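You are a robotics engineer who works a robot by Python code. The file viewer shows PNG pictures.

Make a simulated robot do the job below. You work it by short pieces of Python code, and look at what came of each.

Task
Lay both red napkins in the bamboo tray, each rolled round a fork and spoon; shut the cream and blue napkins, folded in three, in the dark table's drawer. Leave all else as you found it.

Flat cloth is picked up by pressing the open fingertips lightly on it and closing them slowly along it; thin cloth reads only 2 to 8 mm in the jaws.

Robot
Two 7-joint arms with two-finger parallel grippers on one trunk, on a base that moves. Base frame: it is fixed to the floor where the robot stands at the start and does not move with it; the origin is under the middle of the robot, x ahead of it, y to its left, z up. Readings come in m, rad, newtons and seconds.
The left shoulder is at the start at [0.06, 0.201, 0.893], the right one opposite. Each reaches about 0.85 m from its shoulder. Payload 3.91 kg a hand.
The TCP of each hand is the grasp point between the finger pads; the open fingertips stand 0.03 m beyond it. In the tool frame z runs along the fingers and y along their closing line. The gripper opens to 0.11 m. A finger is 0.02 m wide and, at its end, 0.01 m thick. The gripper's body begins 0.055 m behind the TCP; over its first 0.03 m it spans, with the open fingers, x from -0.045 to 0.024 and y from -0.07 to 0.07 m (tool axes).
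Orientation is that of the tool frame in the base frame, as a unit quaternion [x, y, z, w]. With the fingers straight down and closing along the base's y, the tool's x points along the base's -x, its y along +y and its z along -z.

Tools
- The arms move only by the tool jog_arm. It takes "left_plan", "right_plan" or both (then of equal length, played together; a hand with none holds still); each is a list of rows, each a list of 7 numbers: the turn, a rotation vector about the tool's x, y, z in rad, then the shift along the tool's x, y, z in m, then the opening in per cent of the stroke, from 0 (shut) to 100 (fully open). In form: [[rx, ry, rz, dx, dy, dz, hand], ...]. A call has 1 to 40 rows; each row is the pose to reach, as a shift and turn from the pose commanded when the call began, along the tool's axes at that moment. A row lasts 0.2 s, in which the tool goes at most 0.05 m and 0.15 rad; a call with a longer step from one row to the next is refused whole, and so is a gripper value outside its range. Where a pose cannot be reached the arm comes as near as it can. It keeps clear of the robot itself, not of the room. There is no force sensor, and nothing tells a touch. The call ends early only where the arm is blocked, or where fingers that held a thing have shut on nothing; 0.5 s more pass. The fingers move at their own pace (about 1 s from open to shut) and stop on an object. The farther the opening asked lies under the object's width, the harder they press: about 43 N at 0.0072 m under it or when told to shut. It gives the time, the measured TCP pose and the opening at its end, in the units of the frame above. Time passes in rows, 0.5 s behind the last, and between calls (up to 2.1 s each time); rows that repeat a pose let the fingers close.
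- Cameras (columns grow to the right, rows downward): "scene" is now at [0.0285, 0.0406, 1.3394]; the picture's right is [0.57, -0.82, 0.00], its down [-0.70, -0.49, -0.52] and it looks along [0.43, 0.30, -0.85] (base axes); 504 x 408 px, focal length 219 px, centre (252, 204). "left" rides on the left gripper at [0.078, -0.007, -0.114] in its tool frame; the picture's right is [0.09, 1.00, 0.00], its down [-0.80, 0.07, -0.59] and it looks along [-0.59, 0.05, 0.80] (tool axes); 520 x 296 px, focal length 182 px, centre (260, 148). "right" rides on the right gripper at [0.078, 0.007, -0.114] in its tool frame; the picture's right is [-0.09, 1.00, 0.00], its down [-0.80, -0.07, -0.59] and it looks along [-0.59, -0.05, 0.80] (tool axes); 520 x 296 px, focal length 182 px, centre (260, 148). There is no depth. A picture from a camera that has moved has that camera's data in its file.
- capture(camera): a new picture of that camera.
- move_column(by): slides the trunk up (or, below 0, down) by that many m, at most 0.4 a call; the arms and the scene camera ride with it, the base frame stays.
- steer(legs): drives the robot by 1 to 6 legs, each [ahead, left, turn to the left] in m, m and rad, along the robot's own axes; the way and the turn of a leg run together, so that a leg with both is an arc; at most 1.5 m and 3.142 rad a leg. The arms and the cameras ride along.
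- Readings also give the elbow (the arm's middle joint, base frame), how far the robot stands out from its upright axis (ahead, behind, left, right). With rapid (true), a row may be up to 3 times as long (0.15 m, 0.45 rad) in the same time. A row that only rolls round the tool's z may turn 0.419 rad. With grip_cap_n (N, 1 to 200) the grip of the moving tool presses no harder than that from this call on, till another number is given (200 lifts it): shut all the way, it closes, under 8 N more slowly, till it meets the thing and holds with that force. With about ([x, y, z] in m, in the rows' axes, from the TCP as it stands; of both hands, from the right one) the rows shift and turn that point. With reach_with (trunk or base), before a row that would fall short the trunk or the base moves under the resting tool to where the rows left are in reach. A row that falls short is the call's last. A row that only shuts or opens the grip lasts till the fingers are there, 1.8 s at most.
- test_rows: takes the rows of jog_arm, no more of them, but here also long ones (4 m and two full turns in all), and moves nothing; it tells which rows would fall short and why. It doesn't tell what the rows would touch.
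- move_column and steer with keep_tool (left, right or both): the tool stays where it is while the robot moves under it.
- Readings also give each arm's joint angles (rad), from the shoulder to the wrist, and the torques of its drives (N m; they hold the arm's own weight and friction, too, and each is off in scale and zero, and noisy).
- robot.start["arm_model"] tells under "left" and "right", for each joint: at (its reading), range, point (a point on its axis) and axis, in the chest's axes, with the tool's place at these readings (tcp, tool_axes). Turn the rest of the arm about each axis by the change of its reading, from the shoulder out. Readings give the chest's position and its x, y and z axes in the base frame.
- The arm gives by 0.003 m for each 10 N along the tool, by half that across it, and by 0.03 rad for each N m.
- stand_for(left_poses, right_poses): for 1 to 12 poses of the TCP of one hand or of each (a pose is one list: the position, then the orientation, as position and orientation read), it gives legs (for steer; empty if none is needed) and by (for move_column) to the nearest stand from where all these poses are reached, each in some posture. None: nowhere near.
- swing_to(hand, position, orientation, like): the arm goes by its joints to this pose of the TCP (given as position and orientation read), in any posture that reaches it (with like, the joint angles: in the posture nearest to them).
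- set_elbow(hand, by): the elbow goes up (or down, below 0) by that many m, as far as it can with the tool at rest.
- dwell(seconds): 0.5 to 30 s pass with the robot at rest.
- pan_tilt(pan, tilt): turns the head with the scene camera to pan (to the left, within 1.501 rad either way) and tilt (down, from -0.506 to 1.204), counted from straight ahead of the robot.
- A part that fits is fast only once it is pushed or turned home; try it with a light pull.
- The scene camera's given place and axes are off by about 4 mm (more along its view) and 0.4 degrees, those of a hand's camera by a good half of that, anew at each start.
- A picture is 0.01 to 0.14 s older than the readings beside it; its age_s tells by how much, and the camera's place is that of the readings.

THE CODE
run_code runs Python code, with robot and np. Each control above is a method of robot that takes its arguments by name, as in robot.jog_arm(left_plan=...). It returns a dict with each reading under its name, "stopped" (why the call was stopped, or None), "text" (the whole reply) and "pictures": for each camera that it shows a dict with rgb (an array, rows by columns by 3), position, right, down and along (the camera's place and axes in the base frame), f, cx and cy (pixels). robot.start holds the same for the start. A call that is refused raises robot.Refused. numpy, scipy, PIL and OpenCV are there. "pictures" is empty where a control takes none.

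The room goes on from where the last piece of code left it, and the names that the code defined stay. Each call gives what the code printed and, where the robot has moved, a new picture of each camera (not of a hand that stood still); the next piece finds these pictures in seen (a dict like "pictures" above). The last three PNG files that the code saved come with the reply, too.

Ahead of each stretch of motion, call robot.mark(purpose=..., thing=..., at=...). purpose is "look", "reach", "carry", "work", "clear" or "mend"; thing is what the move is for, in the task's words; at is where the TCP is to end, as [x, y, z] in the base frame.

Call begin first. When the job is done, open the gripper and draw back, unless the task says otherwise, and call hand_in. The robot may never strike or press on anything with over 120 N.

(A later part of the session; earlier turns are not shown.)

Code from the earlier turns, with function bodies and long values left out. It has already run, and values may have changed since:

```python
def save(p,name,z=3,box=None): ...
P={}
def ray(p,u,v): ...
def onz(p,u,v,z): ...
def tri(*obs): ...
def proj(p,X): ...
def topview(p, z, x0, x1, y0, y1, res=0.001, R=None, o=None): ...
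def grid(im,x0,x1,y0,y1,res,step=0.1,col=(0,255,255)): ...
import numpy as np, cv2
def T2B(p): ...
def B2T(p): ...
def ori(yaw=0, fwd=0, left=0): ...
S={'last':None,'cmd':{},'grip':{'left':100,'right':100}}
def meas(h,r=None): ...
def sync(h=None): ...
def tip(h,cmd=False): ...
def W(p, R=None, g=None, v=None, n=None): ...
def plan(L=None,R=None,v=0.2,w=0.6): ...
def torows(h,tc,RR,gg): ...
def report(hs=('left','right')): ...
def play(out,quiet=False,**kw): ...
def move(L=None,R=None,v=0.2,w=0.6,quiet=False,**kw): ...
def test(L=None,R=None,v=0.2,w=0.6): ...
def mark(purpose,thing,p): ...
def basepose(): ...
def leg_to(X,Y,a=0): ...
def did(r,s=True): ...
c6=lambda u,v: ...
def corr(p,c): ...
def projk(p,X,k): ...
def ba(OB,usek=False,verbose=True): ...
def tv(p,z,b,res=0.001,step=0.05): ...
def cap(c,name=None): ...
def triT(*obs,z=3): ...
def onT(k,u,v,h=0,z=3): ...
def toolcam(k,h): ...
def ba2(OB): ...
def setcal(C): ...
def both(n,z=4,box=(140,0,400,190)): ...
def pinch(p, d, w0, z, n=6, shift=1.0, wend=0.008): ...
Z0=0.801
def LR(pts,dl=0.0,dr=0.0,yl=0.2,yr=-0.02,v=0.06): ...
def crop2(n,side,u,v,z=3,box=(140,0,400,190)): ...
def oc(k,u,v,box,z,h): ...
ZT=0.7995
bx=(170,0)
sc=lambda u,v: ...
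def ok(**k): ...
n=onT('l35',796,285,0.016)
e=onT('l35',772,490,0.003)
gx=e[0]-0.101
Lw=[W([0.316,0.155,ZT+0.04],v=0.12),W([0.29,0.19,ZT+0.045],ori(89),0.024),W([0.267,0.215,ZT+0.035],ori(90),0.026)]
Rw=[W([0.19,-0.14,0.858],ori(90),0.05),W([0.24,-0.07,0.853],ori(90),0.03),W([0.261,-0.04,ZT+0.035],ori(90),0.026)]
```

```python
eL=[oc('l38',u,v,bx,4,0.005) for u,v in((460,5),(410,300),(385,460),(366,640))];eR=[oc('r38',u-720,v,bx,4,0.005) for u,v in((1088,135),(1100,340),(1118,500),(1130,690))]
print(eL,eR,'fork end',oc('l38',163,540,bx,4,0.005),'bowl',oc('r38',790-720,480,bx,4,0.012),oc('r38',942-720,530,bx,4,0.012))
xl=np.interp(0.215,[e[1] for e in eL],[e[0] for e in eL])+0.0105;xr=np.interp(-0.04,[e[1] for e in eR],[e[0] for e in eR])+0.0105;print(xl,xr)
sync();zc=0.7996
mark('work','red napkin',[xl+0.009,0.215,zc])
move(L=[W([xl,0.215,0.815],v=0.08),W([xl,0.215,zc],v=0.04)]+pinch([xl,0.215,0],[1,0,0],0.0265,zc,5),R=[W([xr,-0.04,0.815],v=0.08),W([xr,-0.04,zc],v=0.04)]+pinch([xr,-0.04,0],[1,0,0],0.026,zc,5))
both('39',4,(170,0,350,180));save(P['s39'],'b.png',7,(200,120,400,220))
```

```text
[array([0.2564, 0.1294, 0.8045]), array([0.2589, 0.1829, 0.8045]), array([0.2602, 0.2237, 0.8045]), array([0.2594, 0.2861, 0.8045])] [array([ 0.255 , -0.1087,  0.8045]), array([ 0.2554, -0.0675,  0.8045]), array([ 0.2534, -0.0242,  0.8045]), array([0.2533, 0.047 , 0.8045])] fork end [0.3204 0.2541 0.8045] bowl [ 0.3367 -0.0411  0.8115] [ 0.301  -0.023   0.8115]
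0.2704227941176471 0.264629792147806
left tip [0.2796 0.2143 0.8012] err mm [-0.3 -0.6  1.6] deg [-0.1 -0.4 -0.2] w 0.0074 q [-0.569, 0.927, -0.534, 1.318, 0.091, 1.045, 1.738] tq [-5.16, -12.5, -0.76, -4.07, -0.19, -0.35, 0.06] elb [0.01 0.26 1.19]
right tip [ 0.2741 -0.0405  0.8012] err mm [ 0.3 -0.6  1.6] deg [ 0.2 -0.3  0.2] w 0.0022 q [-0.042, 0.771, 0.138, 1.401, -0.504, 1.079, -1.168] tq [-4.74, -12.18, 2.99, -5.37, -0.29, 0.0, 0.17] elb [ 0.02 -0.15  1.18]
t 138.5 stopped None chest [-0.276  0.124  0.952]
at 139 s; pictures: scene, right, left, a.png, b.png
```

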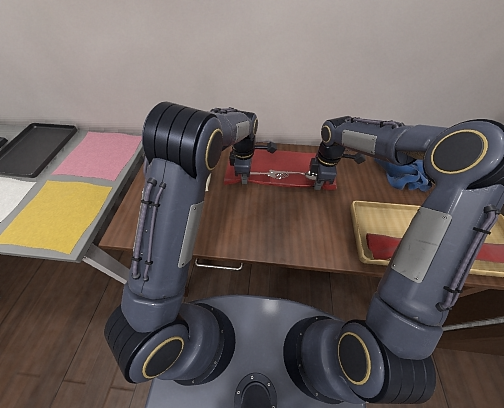

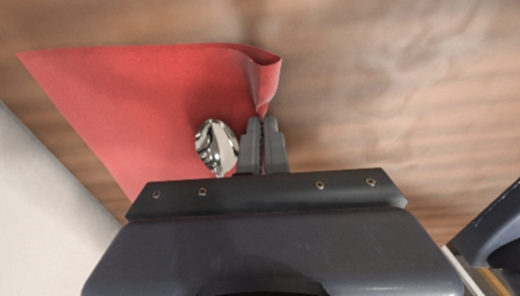

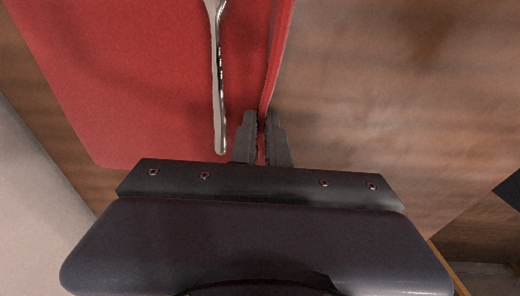

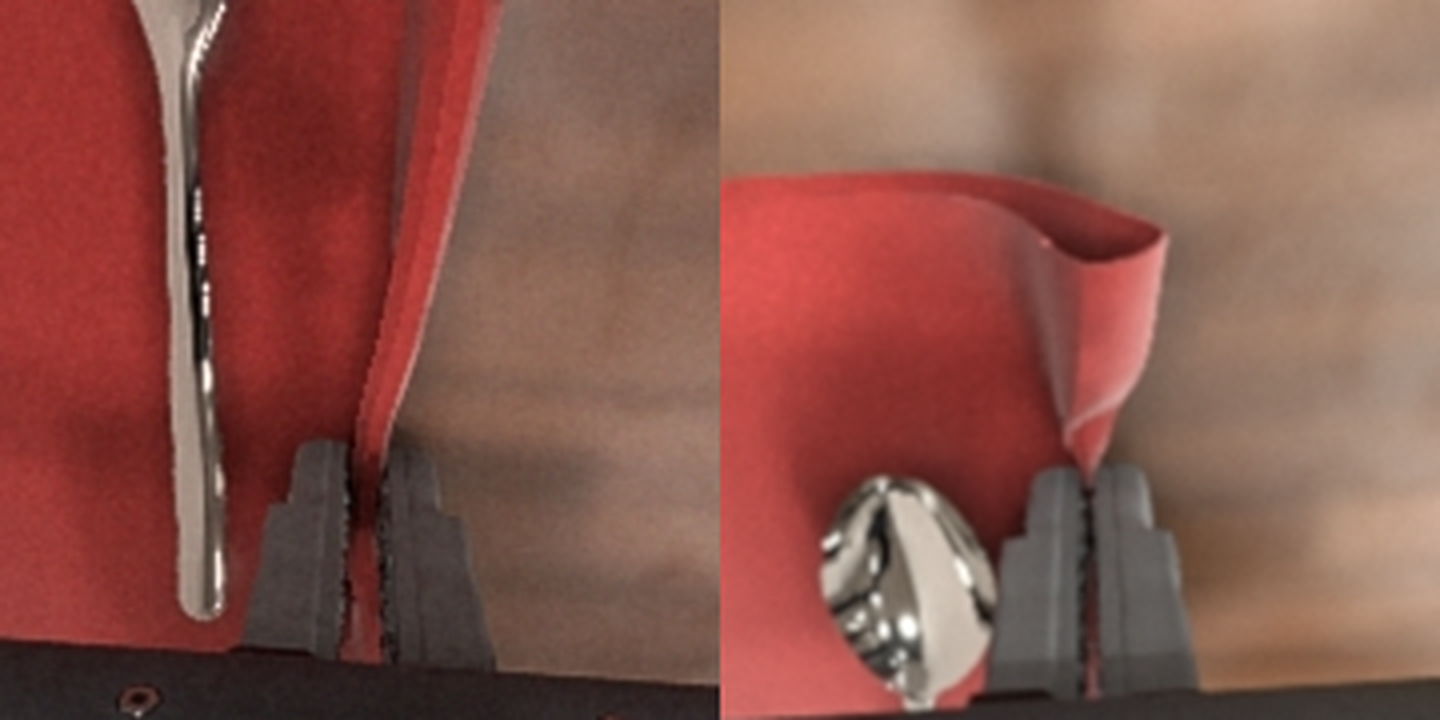

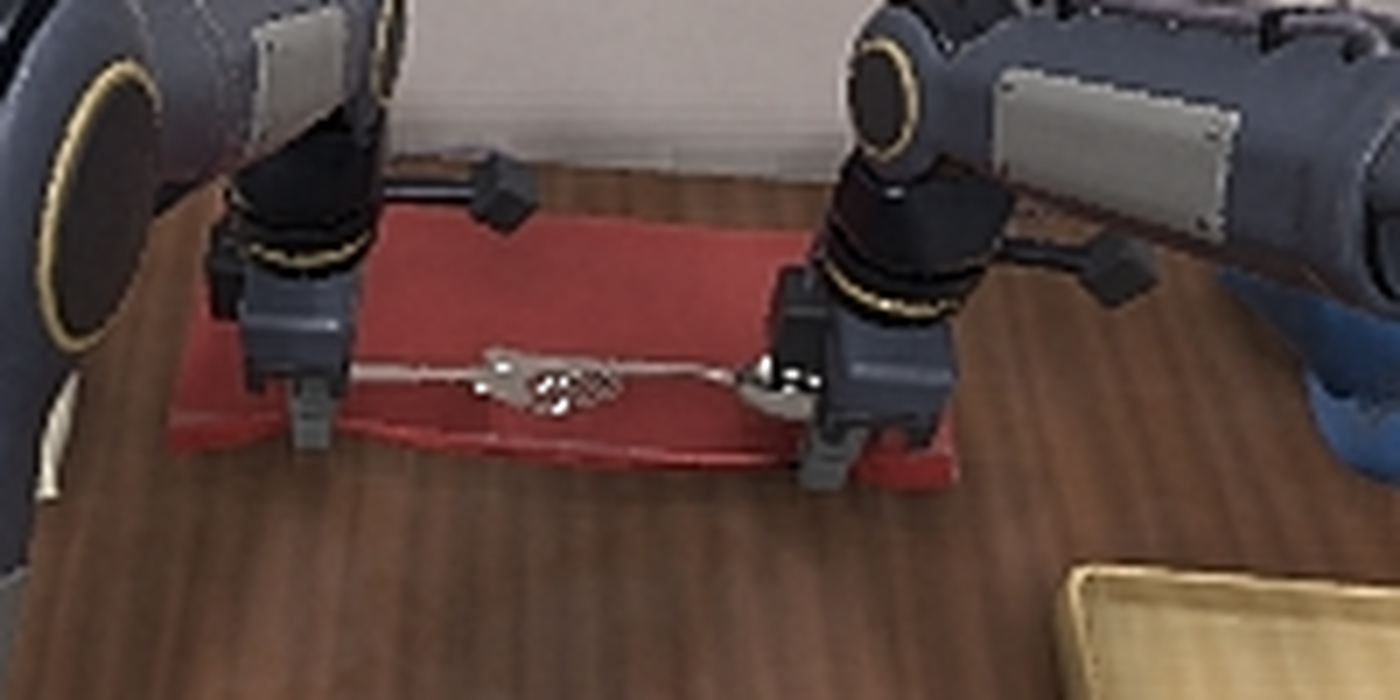

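```python
mark('work','red napkin',[0.125,0.215,0.805])
move(L=[W([0.279,0.215,0.805],n=2),W([0.122,0.215,0.805],v=0.12)],R=[W([0.2735,-0.04,0.805],n=2),W([0.12,-0.04,0.805],v=0.12)])
both('40',4,(170,0,350,180));save(P['s40'],'b.png',7,(200,140,400,240))
```

```text
left tip [0.1229 0.2146 0.8039] err mm [ 0.6 -0.4 -1.1] deg [-0.1 -0.4 -0. ] w 0.0072 q [-0.862, 0.623, -0.621, 1.944, 0.017, 0.778, 1.876] tq [-3.73, -7.77, 0.12, -4.13, -0.01, -0.12, 0.04] elb [-0.09  0.28  1.26]
right tip [ 0.1203 -0.0397  0.8049] err mm [ 0.2  0.1 -0.1] deg [ 0.3 -0.2 -0. ] w 0.0022 q [-0.082, 0.428, 0.131, 2.011, -0.538, 0.852, -0.983] tq [-3.8, -8.57, 3.01, -5.32, -0.14, 0.1, 0.2] elb [-0.08 -0.17  1.24]
t 141.4 stopped None chest [-0.276  0.124  0.952]
at 141 s; pictures: scene, right, left, a.png, b.png
```

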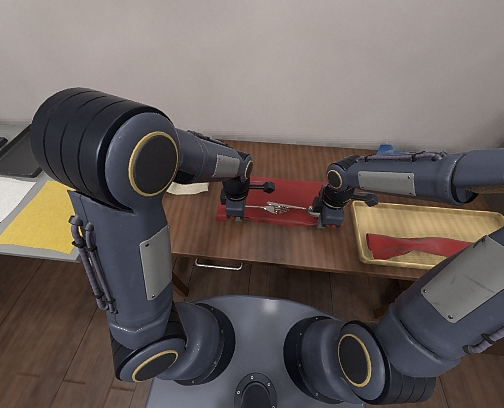

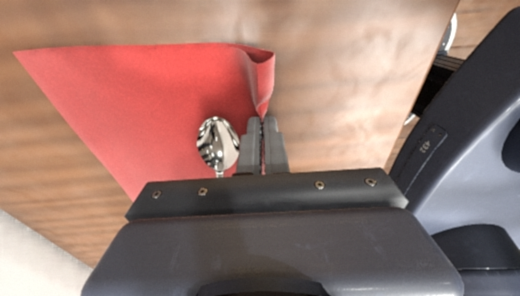

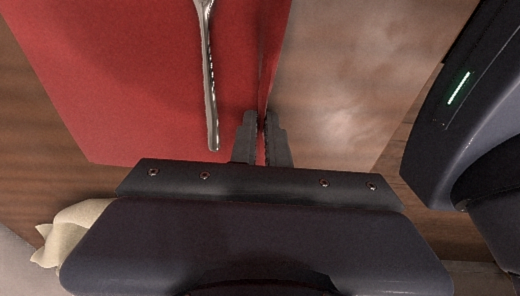

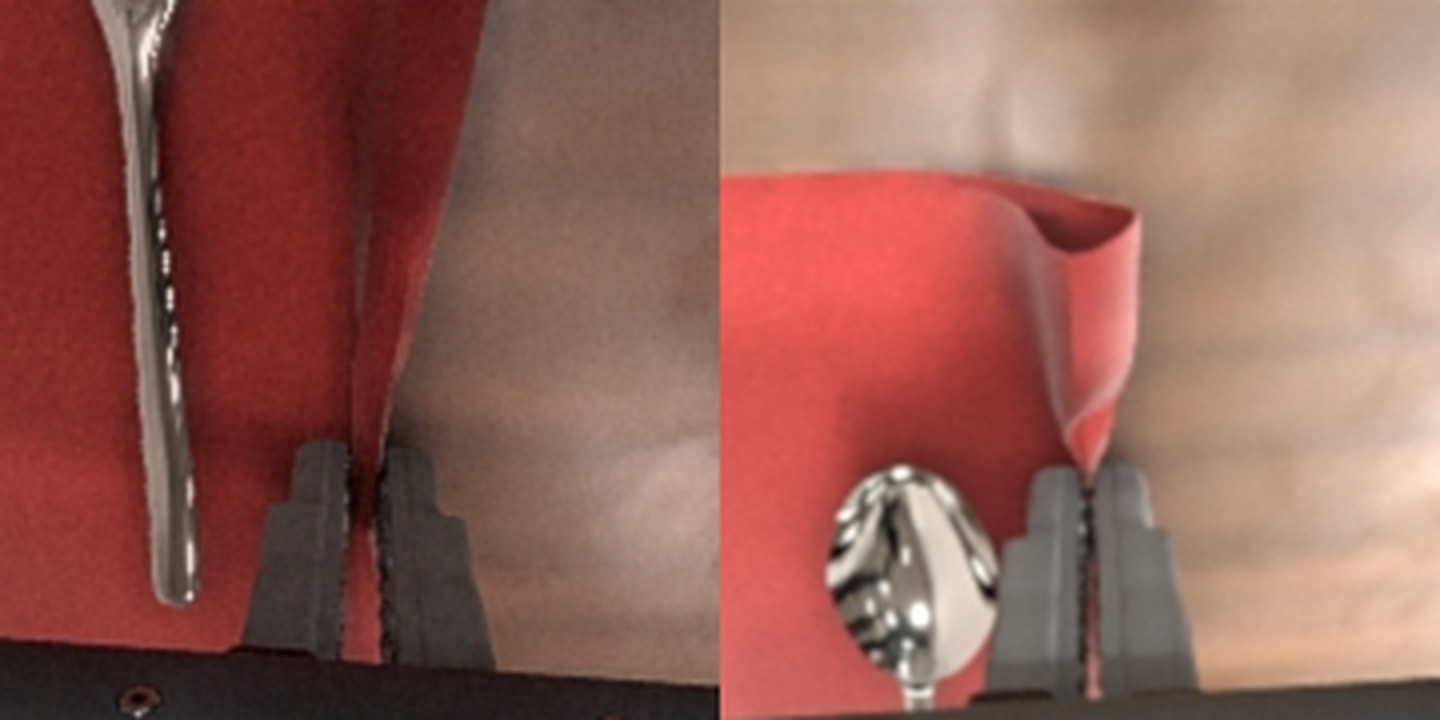

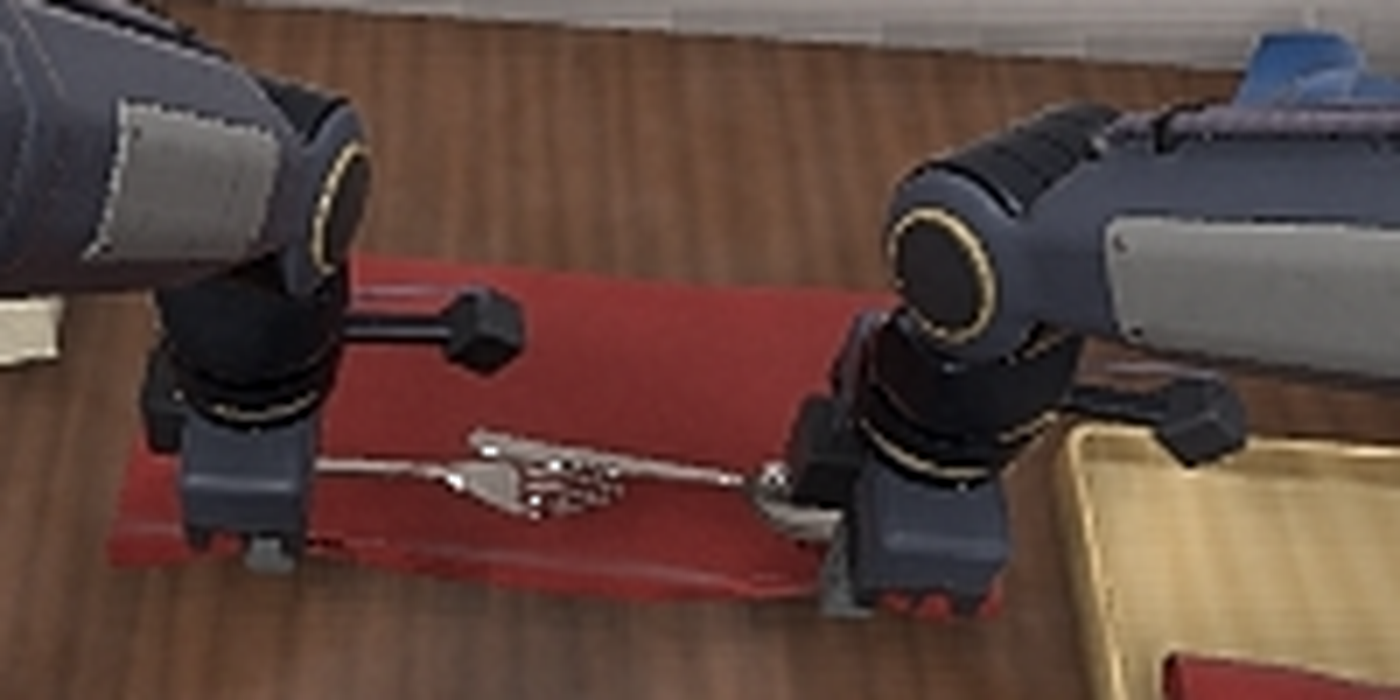

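```python
def LR2(pts,xl,xr,yl,yr,v=0.06):
    return dict(L=[W([xl+x,yl,z],ori(90,f),g,v=v) for x,z,f,g in pts],R=[W([xr+x,yr,z],ori(90,f),g,v=v) for x,z,f,g in pts])
a=LR2([(0.005,Z0+0.019,-8,None),(0.026,Z0+0.036,-26,None),(0.048,Z0+0.035,-40,None),(0.062,Z0+0.031,-44,None),(0.073,Z0+0.023,-45,None)],0.122,0.120,0.215,-0.0405)
if ok(**a):
    mark('work','red napkin',[0.195,0.215,Z0+0.023])
    move(**a)
    both('41',4,(170,0,350,180));save(P['s41'],'b.png',7,(200,140,400,240))
```

```text
12 rows: every row is in reach
left tip [0.1953 0.2141 0.8239] err mm [ 0.1 -0.8  0.1] deg [-0.4 -0.5 -0.1] w 0.0068 q [-0.387, 1.183, -0.459, 0.89, 0.204, 1.944, 1.717] tq [-7.01, -17.08, -0.27, -4.29, 0.0, 0.71, 0.07] elb [0.07 0.26 1.11]
right tip [ 0.193  -0.0403  0.824 ] err mm [-0.1  0.1  0.1] deg [ 0.1 -0.3 -0.2] w 0.0022 q [-0.023, 1.065, 0.133, 0.969, -0.276, 1.937, -1.269] tq [-6.03, -15.71, 2.79, -6.11, -0.08, 1.07, 0.15] elb [ 0.08 -0.13  1.11]
t 144.2 stopped None chest [-0.275  0.124  0.952]
at 144 s; pictures: scene, right, left, a.png, b.png
```

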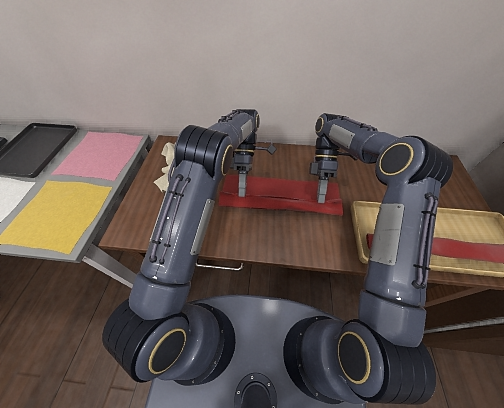

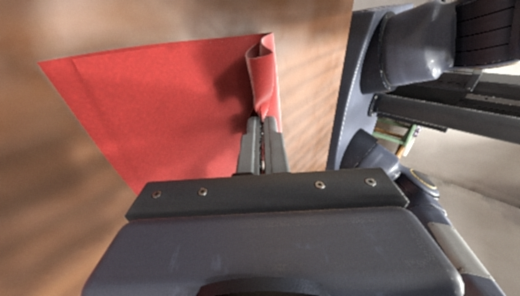

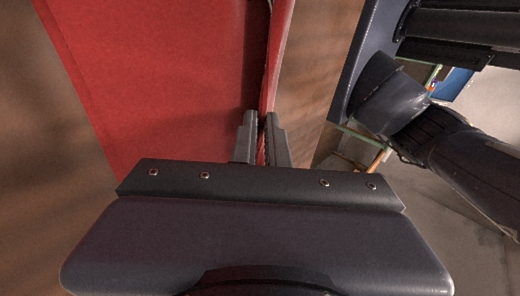

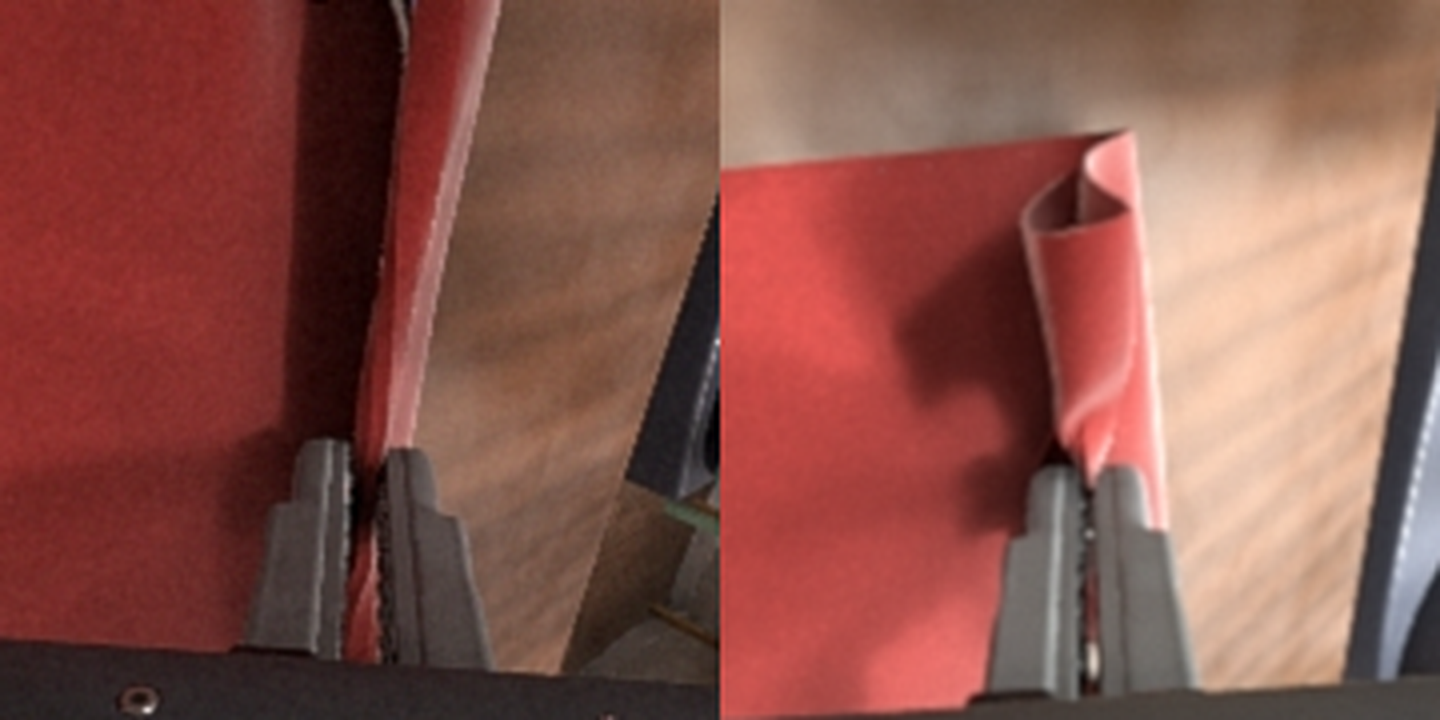

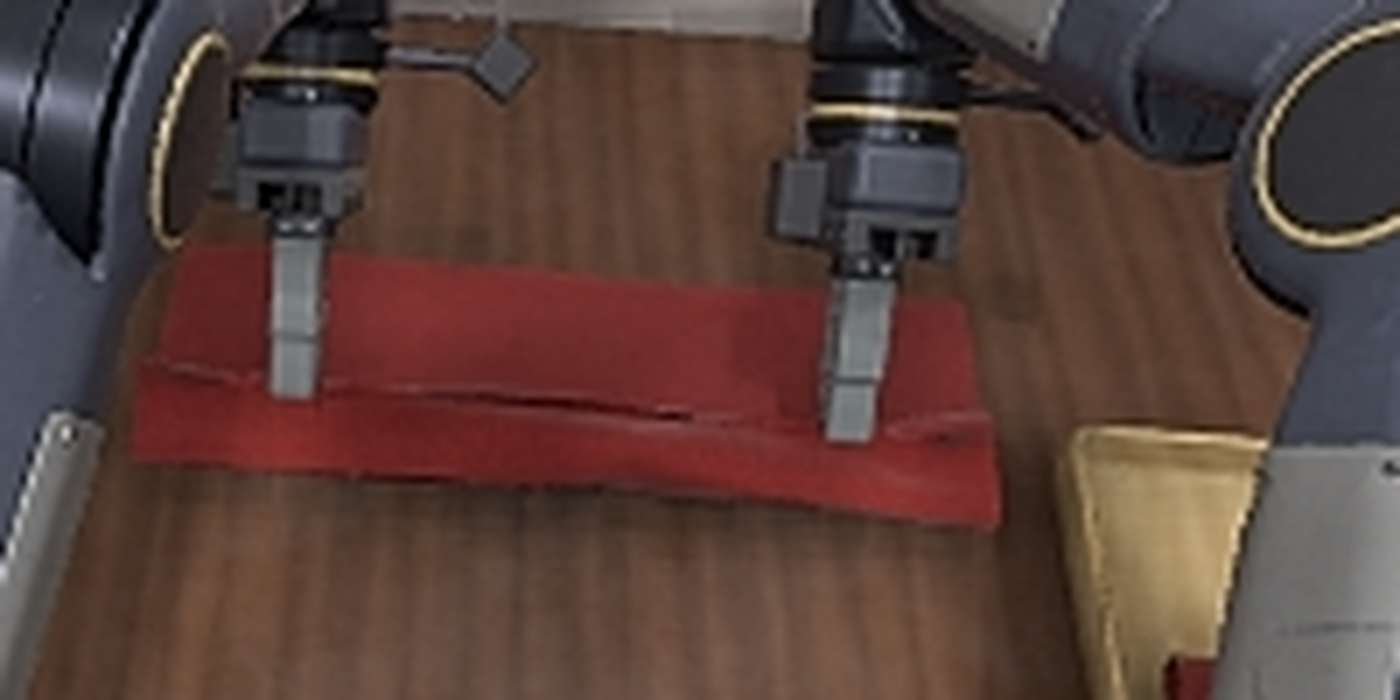

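```python
Lw=[W([0.199,0.215,Z0+0.016],ori(90,-45),v=0.04),W([0.199,0.215,Z0+0.017],None,0.016,n=2),W([0.216,0.215,Z0+0.025],ori(90,-42),0.019,v=0.06),W([0.255,0.215,Z0+0.05],ori(90,-20),0.026,v=0.08)]
Rw=[W([0.196,-0.0405,Z0+0.021],ori(90,-45),v=0.04),W([0.196,-0.0405,Z0+0.023],None,0.015,n=2),W([0.213,-0.0405,Z0+0.031],ori(90,-42),0.018,v=0.06),W([0.255,-0.0405,Z0+0.05],ori(90,-20),0.026,v=0.08)]
S['grip']['left']=0
mark('clear','red napkin',[0.255,0.215,Z0+0.05])
move(L=Lw,R=Rw)
both('42',3,(130,0,390,180));save(P['s42'],'b.png',7,(200,140,400,240))
```

```text
left tip [0.2555 0.2142 0.8508] err mm [ 0.3 -0.8 -0.1] deg [-0.  -0.3 -0.2] w 0.0243 q [-0.487, 1.018, -0.513, 0.983, 0.141, 1.609, 1.716] tq [-7.18, -16.39, -0.44, -4.83, 0.0, 0.27, 0.09] elb [0.04 0.26 1.16]
right tip [ 0.2551 -0.0403  0.8512] err mm [0.  0.1 0.2] deg [ 0.1 -0.1 -0.4] w 0.0261 q [-0.068, 0.895, 0.141, 1.04, -0.367, 1.63, -1.267] tq [-5.89, -15.29, 3.39, -6.12, 0.05, 0.52, 0.25] elb [ 0.05 -0.13  1.16]
t 148.1 stopped None chest [-0.275  0.124  0.952]
at 148 s; pictures: scene, right, left, a.png, b.png
```

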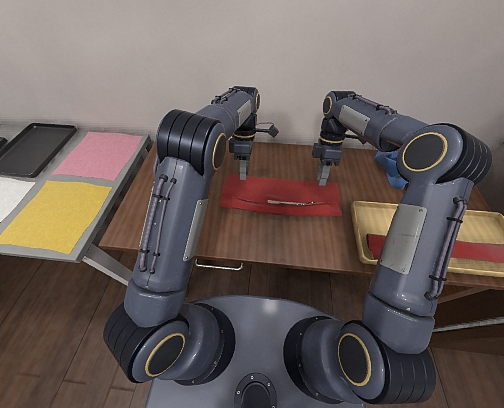

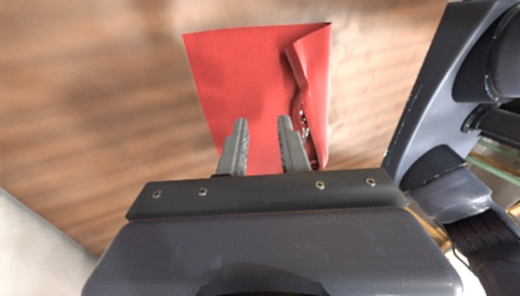

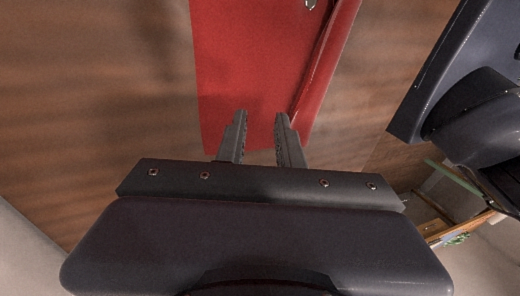

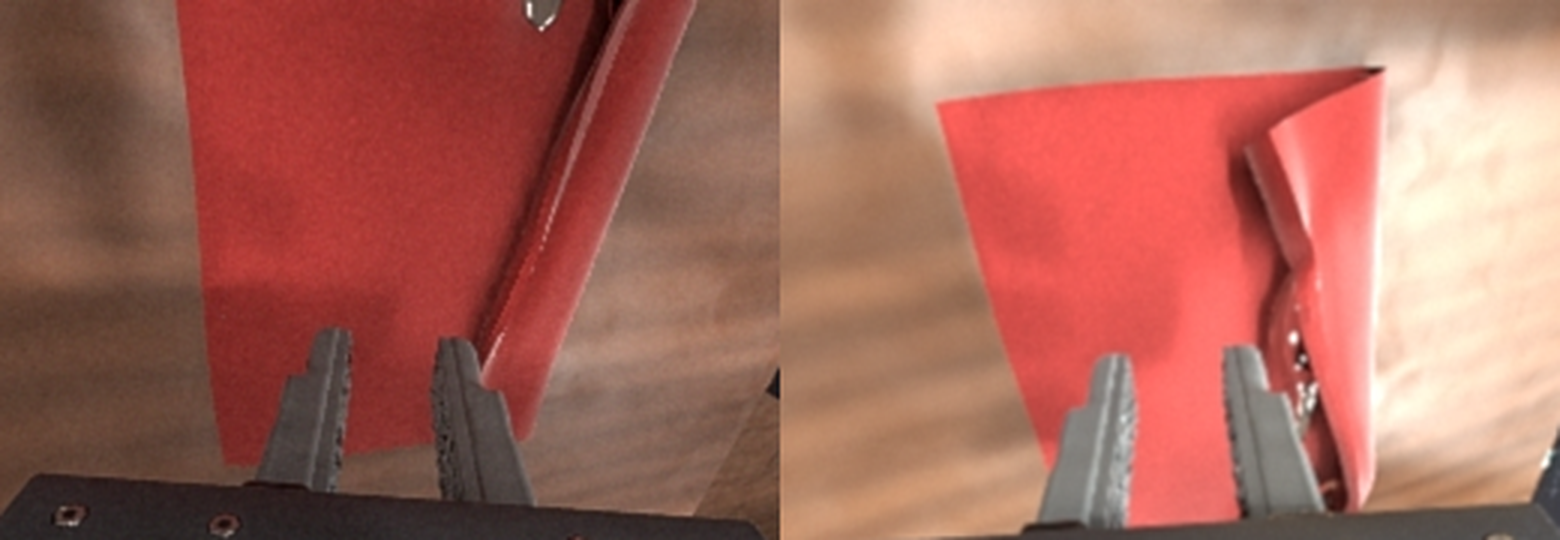

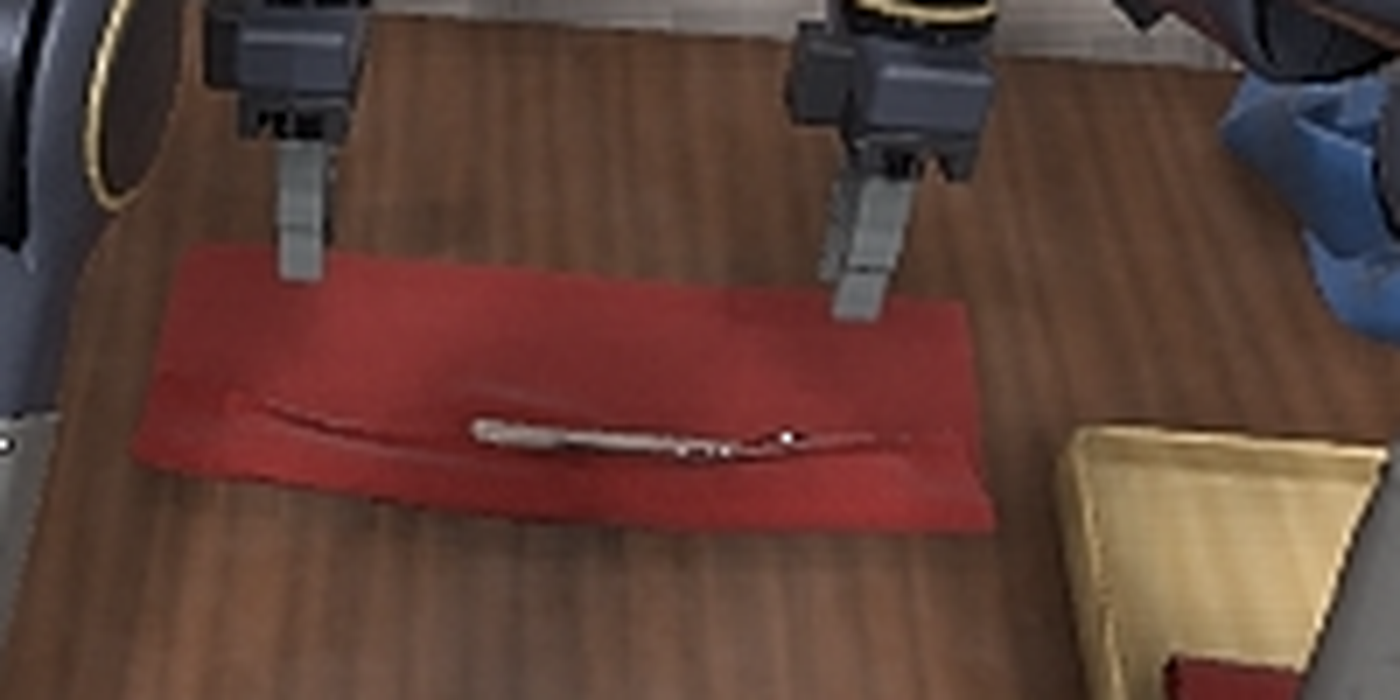

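```python
save(P['l42'],'a.png',7,(230,0,400,130));save(P['r42'],'b.png',7,(230,0,400,180))
b=(0.1,0.36,-0.15,0.33)
tv(P['s42'],0.805,b,0.00035,0.02).save('c.png')
```

```text
at 148 s; pictures: a.png, b.png, c.png
```

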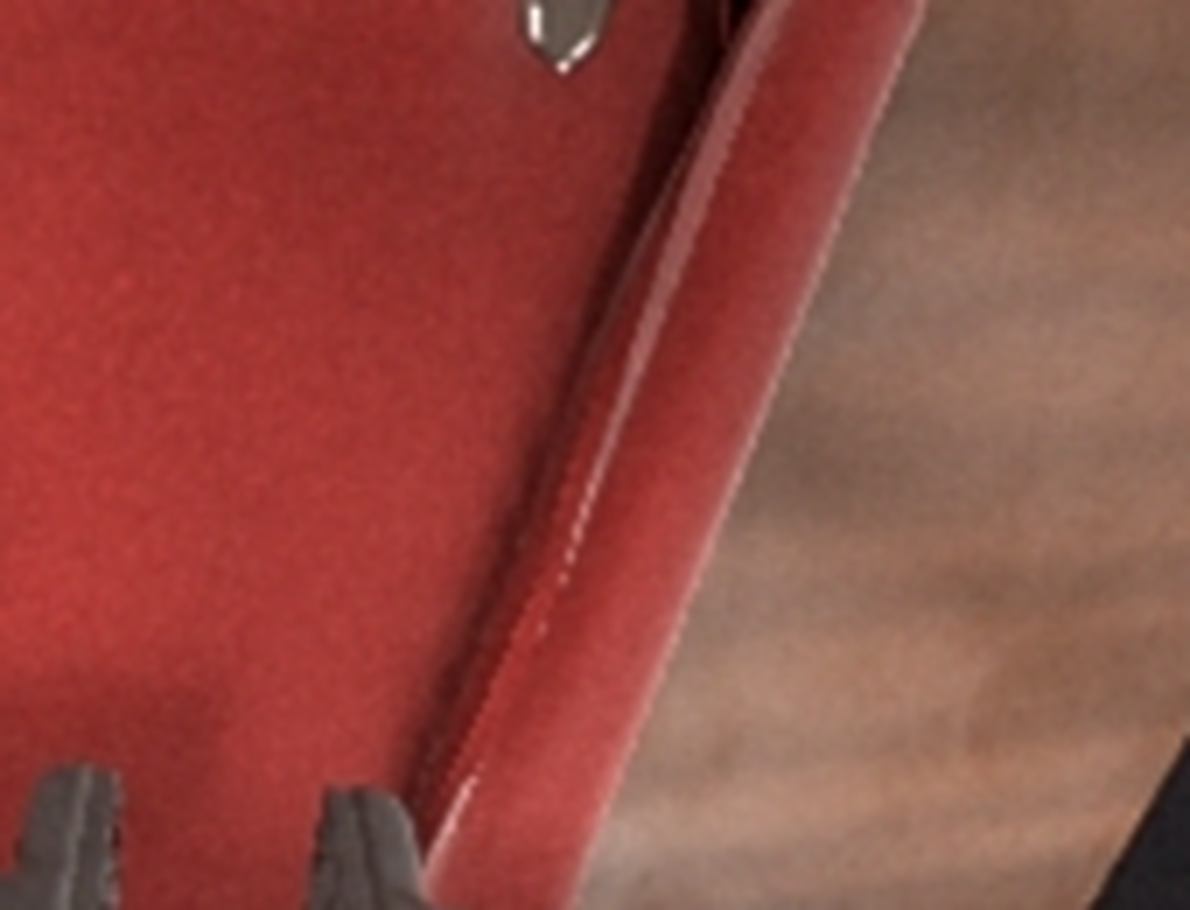

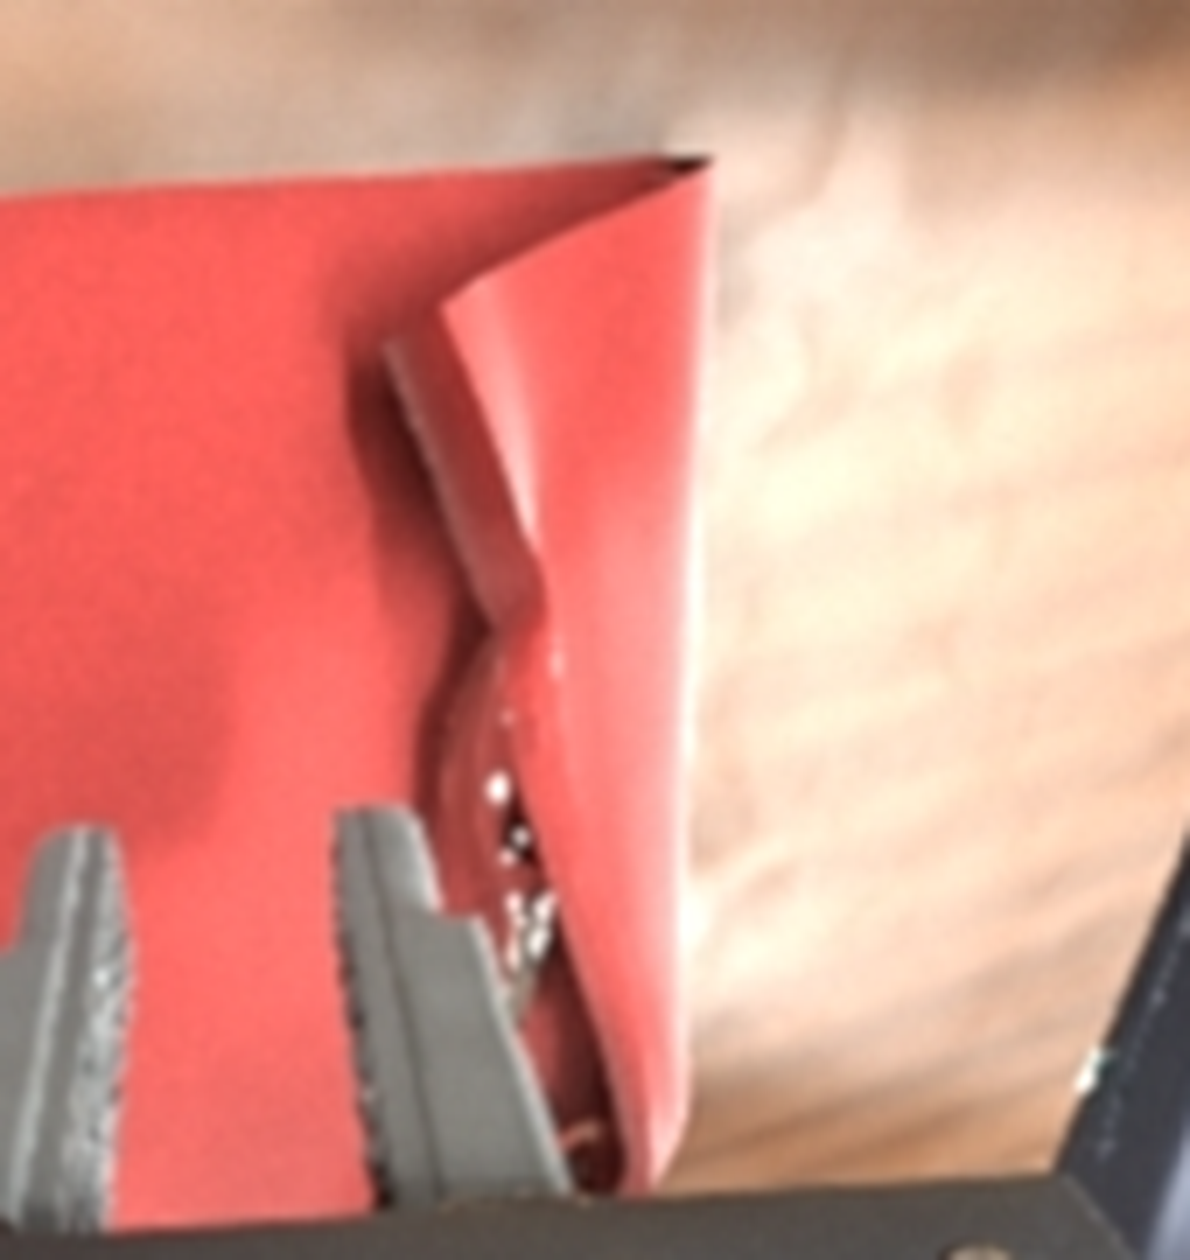

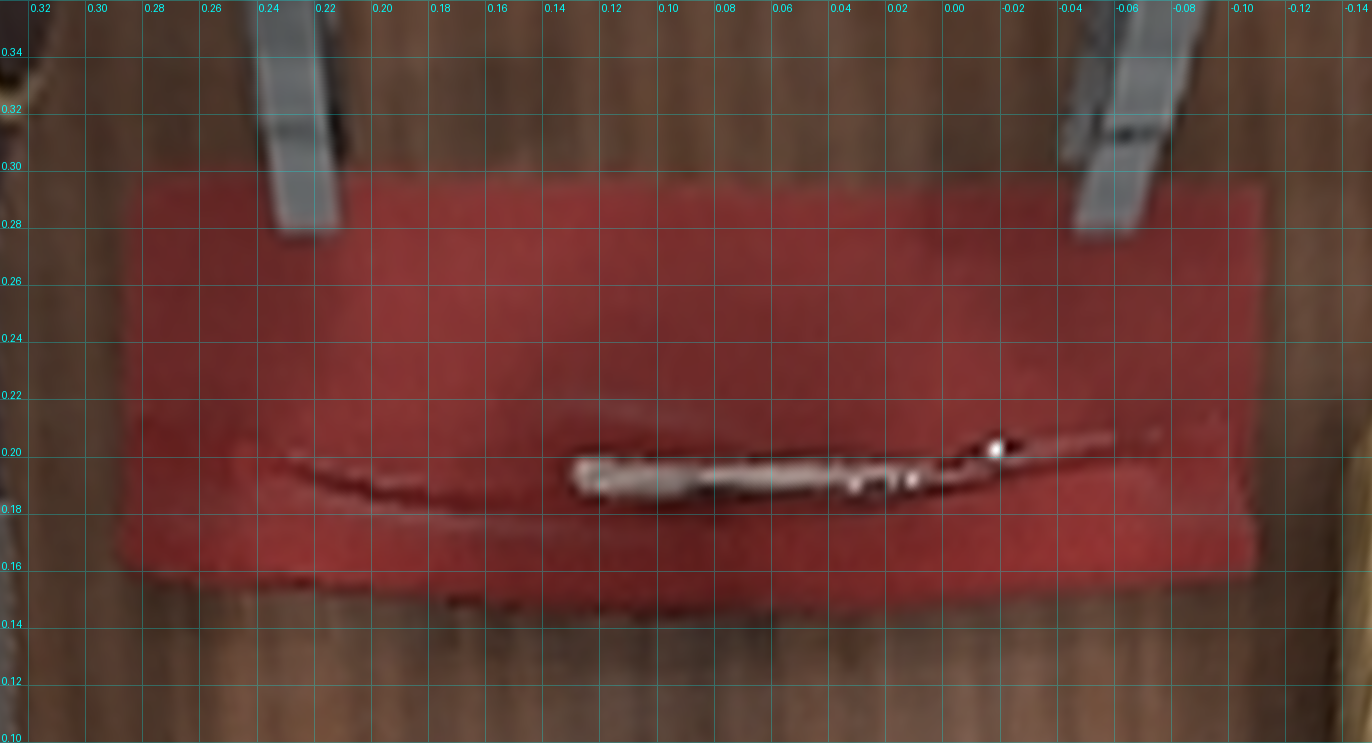

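```python
sp=B2T(P['s42']['position']);print(sp)
prof=np.array([[0.22,0.197],[0.18,0.187],[0.14,0.183],[0.09,0.185],[0.04,0.185],[0.0,0.191],[-0.03,0.2]])[::-1]
def meet(k,u,v,box,z):
    best=None
    for h in np.arange(0.005,0.06,0.0005):
        p=oc(k,u,v,box,z,h);q=sp+(p-sp)*(0.805-sp[2])/(p[2]-sp[2]);e=abs(q[0]-np.interp(q[1],prof[:,0],prof[:,1]))
        if best is None or e<best[0]: best=(e,p)
    return best[1]
print([meet('l42',u,v,(230,0),7) for u,v in((752,5),(690,150),(620,350),(560,540))])
print([meet('r42',u,v,(230,0),7) for u,v in((622,1170),(595,1030),(555,900),(510,740))])
print('spoon end',triT(('l42',230+562/7,72/7),('s42',200+470/7,140+431/7),z=1))
```

```text
[-0.2326  0.1369  1.3973]
[array([0.1782, 0.1232, 0.8125]), array([0.1798, 0.1386, 0.8095]), array([0.1828, 0.1628, 0.809 ]), array([0.1861, 0.1892, 0.81  ])]
[array([0.1685, 0.0639, 0.828 ]), array([0.1746, 0.0295, 0.8225]), array([0.1824, 0.0009, 0.8175]), array([ 0.192 , -0.0314,  0.8155])]
spoon end (array([0.1961, 0.1311, 0.8002]), [0.0005, 0.0005])
at 148 s; pictures: none, as the robot has not moved
```

```python
print(B2T(P['l42']['position']),B2T(P['r42']['position']))
for h in (0.0,0.015,0.03):
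    print(h,'L rear',[oc('l42',u,v,(230,0),7,h)[:2] for u,v in((925,5),(790,350),(690,600),(580,900))])
    print(h,'L band',[oc('l42',u,v,(230,0),7,h)[:2] for u,v in((775,10),(700,180),(640,340),(575,540))])
    print(h,'L shadow',[oc('l42',u,v,(230,0),7,h)[:2] for u,v in((685,10),(630,190),(560,350),(490,560))])
    print(h,'R rear',[oc('r42',u,v,(230,0),7,h)[:2] for u,v in((715,160),(700,500),(695,800),(690,1100),(660,1190))])
    print(h,'R edge',[oc('r42',u,v,(230,0),7,h)[:2] for u,v in((385,345),(495,630),(555,900),(622,1170))],'bowl front',oc('r42',440,800,(230,0),7,h))
save(P['s42'],'a.png',12,(215,170,345,225))
```

```text
[0.3103 0.1369 0.9848] [ 0.2986 -0.1216  0.9877]
0.0 L rear [array([0.139 , 0.1196]), array([0.1437, 0.1633]), array([0.1485, 0.2032]), array([0.1532, 0.2646])]
0.0 L band [array([0.1643, 0.1224]), array([0.1693, 0.142 ]), array([0.1728, 0.1627]), array([0.1757, 0.1924])]
0.0 L shadow [array([0.1787, 0.1237]), array([0.1808, 0.1439]), array([0.1866, 0.1644]), array([0.1912, 0.1953])]
0.0 R rear [array([ 0.1524, -0.1067]), array([ 0.1474, -0.0583]), array([ 0.1394, -0.0002]), array([0.1283, 0.0812]), array([0.1329, 0.1087])]
0.0 R edge [array([ 0.2061, -0.0899]), array([ 0.1861, -0.0439]), array([0.1701, 0.0139]), array([0.1452, 0.097 ])] bowl front [ 0.1961 -0.0147  0.7995]
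0.015 L rear [array([0.1529, 0.121 ]), array([0.1572, 0.1612]), array([0.1616, 0.1978]), array([0.166 , 0.2542])]
0.015 L band [array([0.1761, 0.1236]), array([0.1807, 0.1416]), array([0.1839, 0.1606]), array([0.1866, 0.1879])]
0.015 L shadow [array([0.1893, 0.1247]), array([0.1913, 0.1433]), array([0.1966, 0.1622]), array([0.2009, 0.1906])]
0.015 R rear [array([ 0.164 , -0.1079]), array([ 0.1594, -0.0634]), array([ 0.1521, -0.0099]), array([0.1418, 0.0651]), array([0.1461, 0.0904])]
0.015 R edge [array([ 0.2135, -0.0924]), array([ 0.1951, -0.0501]), array([0.1803, 0.0031]), array([0.1575, 0.0796])] bowl front [ 0.2043 -0.0232  0.8145]
0.03 L rear [array([0.1667, 0.1224]), array([0.1707, 0.159 ]), array([0.1747, 0.1925]), array([0.1787, 0.2439])]
0.03 L band [array([0.1879, 0.1247]), array([0.1922, 0.1412]), array([0.195 , 0.1585]), array([0.1975, 0.1834])]
0.03 L shadow [array([0.2   , 0.1258]), array([0.2018, 0.1428]), array([0.2066, 0.16  ]), array([0.2105, 0.1859])]
0.03 R rear [array([ 0.1757, -0.1091]), array([ 0.1715, -0.0684]), array([ 0.1648, -0.0195]), array([0.1554, 0.0489]), array([0.1593, 0.072 ])]
0.03 R edge [array([ 0.2209, -0.095 ]), array([ 0.204 , -0.0563]), array([ 0.1906, -0.0077]), array([0.1697, 0.0621])] bowl front [ 0.2125 -0.0318  0.8295]
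at 148 s; pictures: a.png
```

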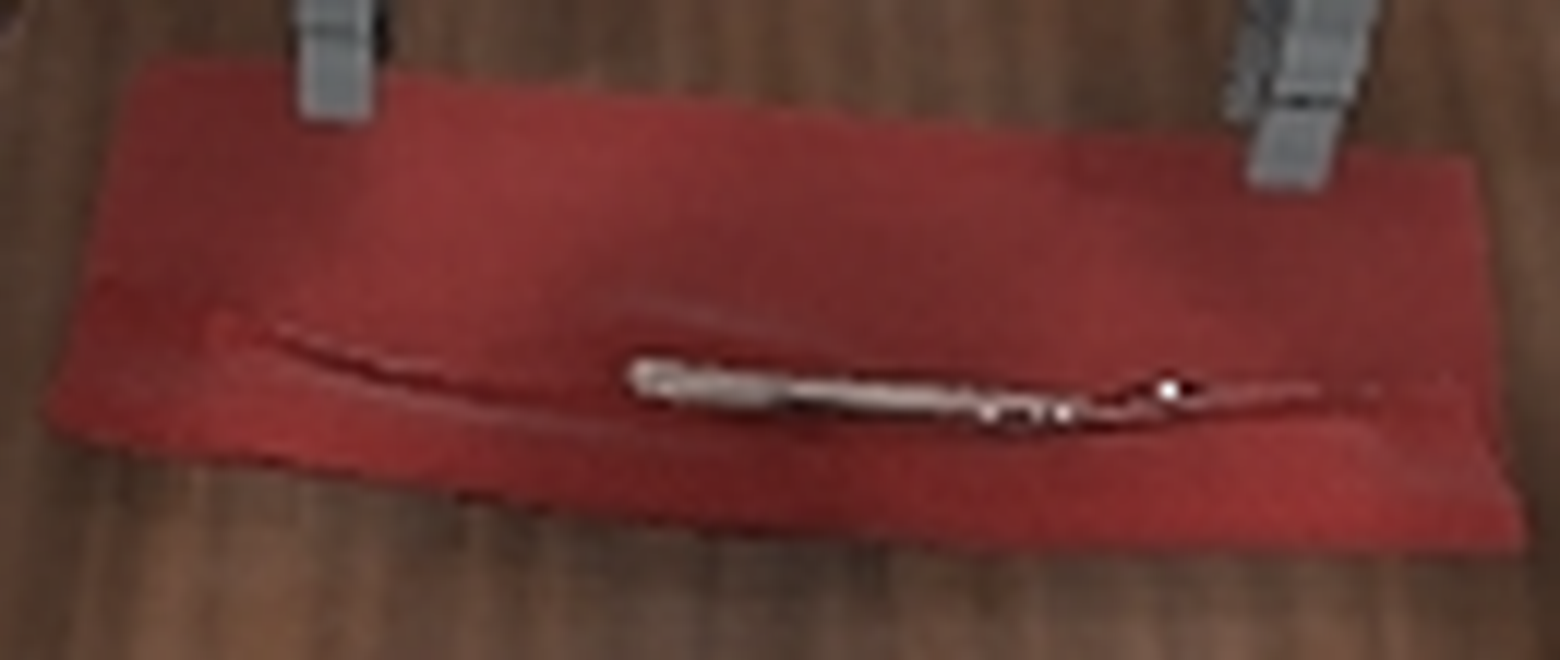

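```python
sync()
ym=0.1
Lw=[W([0.2,0.13,Z0+0.06],ori(90,-8),0.06,v=0.12),W([0.172,ym,Z0+0.04],ori(90,-3),0.074,v=0.1),W([0.172,ym,0.8025],v=0.06)]
Rw=[W([0.27,-0.09,Z0+0.055],ori(90,-10),v=0.12),W([0.28,-0.11,Z0+0.055],ori(90,-4))]
if ok(L=Lw,R=Rw):
    mark('mend','red napkin',[0.172,ym,0.8025])
    move(L=Lw,R=Rw)
    cap('left','l43');cap('scene','s43');save(P['l43'],'a.png',6,(150,0,370,180));save(P['s43'],'b.png',7,(200,140,400,240))
```

```text
12 rows: every row is in reach
left tip [0.1722 0.0995 0.8037] err mm [ 0.2 -0.5  1.2] deg [ 0. -0.  0.] w 0.0742 q [-0.878, 0.899, -0.515, 1.538, 0.138, 1.0, 1.986] tq [-4.59, -11.41, -0.63, -3.81, -0.07, -0.23, 0.1] elb [-0.05  0.21  1.22]
right tip [ 0.2803 -0.1107  0.8556] err mm [ 0.4 -0.7 -0.4] deg [0.1 0.2 0.1] w 0.0261 q [0.042, 0.719, 0.129, 1.223, -0.442, 1.325, -1.365] tq [-5.59, -13.57, 3.63, -6.72, -0.13, 0.1, 0.17] elb [ 0.01 -0.17  1.19]
t 150.9 stopped None chest [-0.276  0.124  0.952]
at 151 s; pictures: scene, right, left, a.png, b.png
```

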